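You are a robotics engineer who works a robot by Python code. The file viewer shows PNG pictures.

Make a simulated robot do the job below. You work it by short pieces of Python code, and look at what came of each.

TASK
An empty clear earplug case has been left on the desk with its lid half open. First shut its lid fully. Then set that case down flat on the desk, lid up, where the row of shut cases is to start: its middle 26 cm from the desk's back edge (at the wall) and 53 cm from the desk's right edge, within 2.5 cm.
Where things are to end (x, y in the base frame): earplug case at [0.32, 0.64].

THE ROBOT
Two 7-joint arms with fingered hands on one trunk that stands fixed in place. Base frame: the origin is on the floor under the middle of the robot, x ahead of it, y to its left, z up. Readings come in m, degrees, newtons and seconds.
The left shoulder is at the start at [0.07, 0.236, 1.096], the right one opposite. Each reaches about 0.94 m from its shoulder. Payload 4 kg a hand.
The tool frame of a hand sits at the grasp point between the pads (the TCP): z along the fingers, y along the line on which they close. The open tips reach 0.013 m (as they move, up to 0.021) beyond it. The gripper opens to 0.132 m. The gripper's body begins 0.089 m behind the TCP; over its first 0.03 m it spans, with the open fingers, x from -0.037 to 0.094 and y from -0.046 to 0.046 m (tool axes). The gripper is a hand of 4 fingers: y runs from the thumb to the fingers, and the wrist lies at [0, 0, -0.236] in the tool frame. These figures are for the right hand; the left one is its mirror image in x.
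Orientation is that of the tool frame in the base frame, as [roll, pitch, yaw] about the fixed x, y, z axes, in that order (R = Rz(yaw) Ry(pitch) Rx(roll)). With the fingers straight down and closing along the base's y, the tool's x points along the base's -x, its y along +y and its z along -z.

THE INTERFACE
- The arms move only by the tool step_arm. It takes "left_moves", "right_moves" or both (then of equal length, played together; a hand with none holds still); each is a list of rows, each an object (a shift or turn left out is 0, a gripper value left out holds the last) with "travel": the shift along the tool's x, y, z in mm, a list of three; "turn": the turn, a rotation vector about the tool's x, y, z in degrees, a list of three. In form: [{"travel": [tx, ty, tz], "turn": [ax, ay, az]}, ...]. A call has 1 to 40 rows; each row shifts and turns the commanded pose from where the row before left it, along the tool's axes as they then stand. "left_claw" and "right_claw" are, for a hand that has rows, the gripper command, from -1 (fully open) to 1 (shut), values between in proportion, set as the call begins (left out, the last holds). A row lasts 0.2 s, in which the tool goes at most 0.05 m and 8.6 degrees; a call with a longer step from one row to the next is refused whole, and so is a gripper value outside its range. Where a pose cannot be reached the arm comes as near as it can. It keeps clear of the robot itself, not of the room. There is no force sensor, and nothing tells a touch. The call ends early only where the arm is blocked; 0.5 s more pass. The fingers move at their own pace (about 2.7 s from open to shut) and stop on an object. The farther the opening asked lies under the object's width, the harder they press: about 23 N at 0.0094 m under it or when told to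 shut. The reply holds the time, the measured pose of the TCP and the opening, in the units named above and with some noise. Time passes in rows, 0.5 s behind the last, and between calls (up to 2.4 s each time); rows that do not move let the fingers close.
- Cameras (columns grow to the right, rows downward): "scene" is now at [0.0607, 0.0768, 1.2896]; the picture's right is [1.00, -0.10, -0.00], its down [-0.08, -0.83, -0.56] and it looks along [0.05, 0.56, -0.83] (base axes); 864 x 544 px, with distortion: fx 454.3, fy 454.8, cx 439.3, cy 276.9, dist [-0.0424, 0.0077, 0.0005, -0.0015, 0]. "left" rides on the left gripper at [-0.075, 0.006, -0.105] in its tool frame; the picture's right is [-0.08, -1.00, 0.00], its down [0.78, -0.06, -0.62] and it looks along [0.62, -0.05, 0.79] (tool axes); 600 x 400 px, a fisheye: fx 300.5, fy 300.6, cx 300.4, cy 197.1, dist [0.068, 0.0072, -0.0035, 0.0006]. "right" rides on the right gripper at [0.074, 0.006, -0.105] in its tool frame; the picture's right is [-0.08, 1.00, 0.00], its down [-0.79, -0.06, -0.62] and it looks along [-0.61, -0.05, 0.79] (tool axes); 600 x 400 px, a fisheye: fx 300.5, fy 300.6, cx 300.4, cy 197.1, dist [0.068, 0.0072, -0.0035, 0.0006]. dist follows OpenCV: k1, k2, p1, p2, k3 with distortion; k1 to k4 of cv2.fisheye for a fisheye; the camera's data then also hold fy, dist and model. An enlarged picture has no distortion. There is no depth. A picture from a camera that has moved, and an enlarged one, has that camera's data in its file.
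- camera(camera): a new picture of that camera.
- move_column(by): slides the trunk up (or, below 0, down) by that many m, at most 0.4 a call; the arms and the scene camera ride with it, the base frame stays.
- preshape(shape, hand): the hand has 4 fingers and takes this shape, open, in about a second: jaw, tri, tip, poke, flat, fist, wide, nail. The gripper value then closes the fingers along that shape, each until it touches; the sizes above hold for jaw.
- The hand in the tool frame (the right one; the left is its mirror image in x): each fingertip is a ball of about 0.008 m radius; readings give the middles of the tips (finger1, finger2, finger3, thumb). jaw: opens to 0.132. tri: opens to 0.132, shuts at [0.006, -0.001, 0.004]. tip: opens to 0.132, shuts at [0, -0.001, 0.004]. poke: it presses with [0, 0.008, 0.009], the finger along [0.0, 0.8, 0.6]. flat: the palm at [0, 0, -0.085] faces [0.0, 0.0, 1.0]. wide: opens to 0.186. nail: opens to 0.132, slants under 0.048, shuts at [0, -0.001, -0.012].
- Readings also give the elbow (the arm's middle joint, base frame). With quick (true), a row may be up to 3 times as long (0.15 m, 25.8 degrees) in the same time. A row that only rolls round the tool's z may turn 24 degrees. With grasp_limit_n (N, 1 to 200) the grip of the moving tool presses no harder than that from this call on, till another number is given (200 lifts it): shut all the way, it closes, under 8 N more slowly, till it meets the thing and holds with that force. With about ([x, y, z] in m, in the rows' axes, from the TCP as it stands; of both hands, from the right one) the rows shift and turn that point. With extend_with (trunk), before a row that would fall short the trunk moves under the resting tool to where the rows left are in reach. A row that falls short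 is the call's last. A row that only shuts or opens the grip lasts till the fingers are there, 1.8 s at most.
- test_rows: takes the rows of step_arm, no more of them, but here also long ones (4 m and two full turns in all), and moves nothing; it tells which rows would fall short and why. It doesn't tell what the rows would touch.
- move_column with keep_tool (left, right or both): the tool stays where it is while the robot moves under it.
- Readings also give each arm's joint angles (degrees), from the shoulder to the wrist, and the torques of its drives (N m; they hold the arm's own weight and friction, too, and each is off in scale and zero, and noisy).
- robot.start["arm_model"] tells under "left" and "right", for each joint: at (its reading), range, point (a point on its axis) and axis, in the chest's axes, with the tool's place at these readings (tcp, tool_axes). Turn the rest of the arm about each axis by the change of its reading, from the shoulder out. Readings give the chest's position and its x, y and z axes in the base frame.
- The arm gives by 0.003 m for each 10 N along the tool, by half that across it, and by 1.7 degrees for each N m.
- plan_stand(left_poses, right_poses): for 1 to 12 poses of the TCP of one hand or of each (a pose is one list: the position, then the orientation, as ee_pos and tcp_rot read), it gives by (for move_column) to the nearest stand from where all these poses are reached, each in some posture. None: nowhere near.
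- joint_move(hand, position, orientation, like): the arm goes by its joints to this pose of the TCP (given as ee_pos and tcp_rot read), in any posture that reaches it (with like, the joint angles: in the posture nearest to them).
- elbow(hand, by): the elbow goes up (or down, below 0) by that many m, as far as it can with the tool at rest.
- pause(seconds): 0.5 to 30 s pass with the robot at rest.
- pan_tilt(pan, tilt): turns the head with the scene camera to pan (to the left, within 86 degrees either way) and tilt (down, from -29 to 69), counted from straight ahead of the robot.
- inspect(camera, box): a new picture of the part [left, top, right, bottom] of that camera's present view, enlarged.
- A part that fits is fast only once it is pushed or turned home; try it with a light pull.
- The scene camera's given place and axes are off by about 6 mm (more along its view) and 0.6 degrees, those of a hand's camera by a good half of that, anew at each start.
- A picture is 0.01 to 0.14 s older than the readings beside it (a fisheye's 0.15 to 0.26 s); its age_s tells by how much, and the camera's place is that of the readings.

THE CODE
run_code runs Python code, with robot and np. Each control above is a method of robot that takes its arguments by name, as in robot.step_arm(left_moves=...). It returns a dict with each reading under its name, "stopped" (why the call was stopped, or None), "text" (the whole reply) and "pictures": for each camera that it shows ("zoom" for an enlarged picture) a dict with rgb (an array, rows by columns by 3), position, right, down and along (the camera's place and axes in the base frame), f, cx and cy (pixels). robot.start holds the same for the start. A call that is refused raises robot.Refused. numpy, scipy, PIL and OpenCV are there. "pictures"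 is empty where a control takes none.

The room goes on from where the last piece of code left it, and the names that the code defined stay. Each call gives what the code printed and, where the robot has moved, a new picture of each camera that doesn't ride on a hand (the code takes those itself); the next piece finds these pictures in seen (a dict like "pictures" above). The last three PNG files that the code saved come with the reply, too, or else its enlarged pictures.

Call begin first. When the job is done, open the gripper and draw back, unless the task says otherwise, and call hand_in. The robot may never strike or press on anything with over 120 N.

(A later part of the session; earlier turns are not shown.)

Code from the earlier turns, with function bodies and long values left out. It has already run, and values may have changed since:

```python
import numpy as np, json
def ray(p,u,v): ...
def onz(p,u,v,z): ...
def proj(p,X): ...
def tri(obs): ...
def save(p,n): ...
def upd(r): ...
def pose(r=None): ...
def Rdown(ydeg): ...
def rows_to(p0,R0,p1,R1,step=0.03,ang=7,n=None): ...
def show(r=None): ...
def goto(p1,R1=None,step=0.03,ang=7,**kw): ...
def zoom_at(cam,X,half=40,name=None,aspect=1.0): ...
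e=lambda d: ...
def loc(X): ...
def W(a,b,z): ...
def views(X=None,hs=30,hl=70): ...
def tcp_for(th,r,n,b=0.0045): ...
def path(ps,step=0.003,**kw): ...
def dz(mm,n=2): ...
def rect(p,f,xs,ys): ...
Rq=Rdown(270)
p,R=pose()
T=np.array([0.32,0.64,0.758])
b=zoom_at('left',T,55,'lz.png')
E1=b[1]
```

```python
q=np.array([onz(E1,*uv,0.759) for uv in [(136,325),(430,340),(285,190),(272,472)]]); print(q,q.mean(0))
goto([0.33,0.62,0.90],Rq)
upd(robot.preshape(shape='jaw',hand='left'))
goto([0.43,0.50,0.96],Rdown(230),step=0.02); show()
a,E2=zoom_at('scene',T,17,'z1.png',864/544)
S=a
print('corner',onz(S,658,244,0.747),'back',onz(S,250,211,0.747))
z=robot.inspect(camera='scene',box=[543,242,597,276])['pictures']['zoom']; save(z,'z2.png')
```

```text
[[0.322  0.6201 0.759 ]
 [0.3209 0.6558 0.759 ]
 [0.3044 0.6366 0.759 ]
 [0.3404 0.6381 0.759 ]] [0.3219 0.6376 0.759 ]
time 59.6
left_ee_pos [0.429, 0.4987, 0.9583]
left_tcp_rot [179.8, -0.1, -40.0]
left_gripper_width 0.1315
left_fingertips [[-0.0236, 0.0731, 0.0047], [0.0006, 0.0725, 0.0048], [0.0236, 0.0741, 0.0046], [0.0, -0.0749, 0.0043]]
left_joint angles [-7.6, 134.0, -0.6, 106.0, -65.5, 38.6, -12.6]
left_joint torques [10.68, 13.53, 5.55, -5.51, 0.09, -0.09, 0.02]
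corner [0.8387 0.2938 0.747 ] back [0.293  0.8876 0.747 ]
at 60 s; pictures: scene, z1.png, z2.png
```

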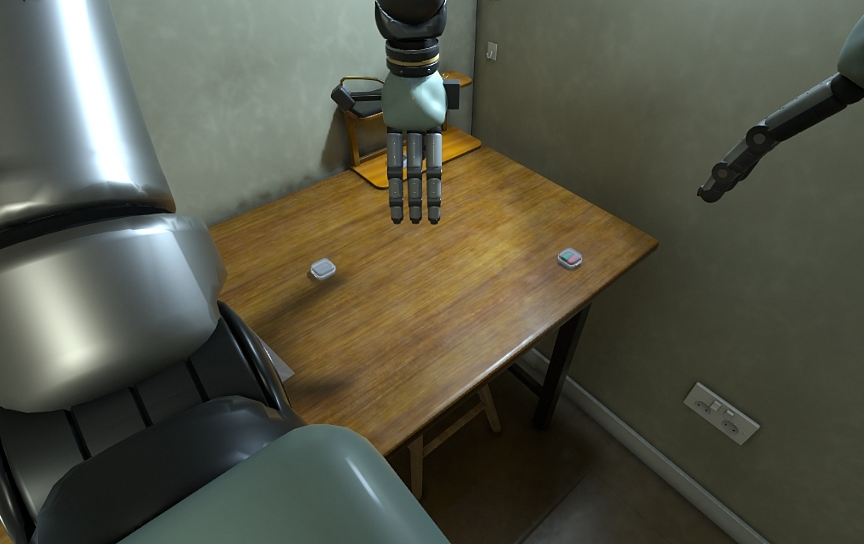

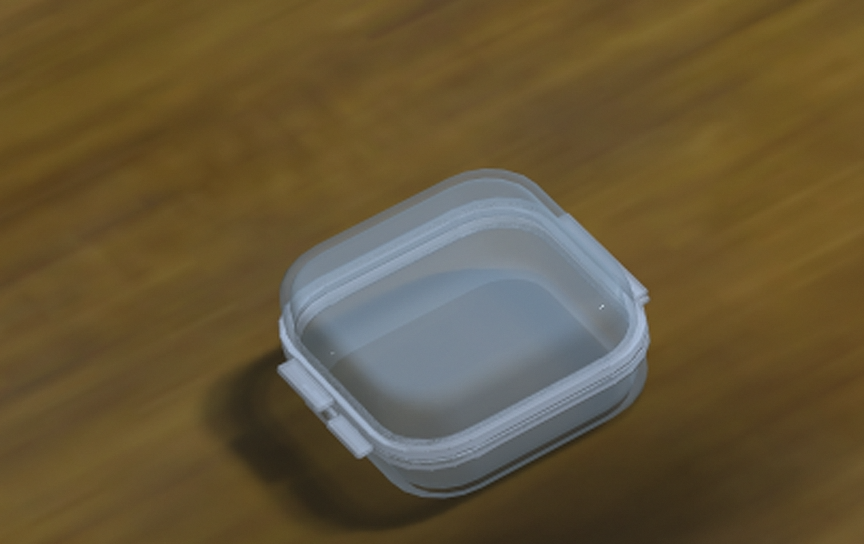

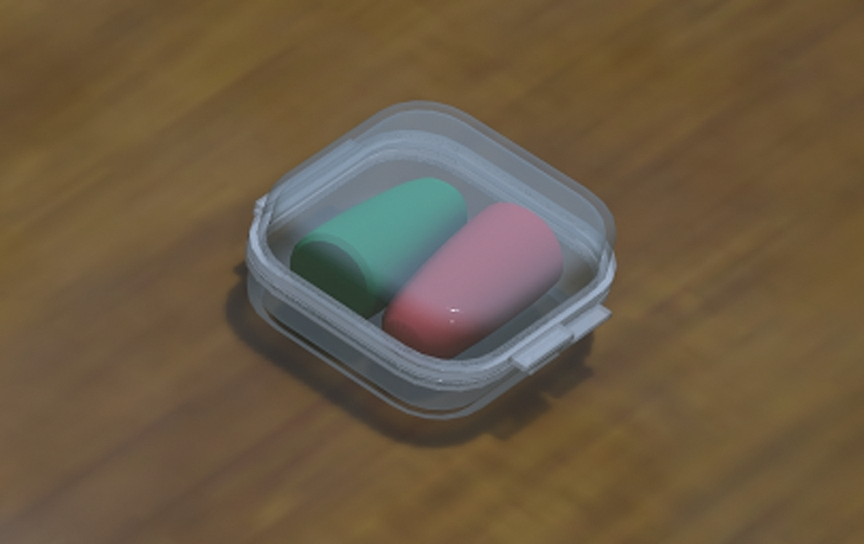

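Request:
hand_in()

```text
Handed in.
```

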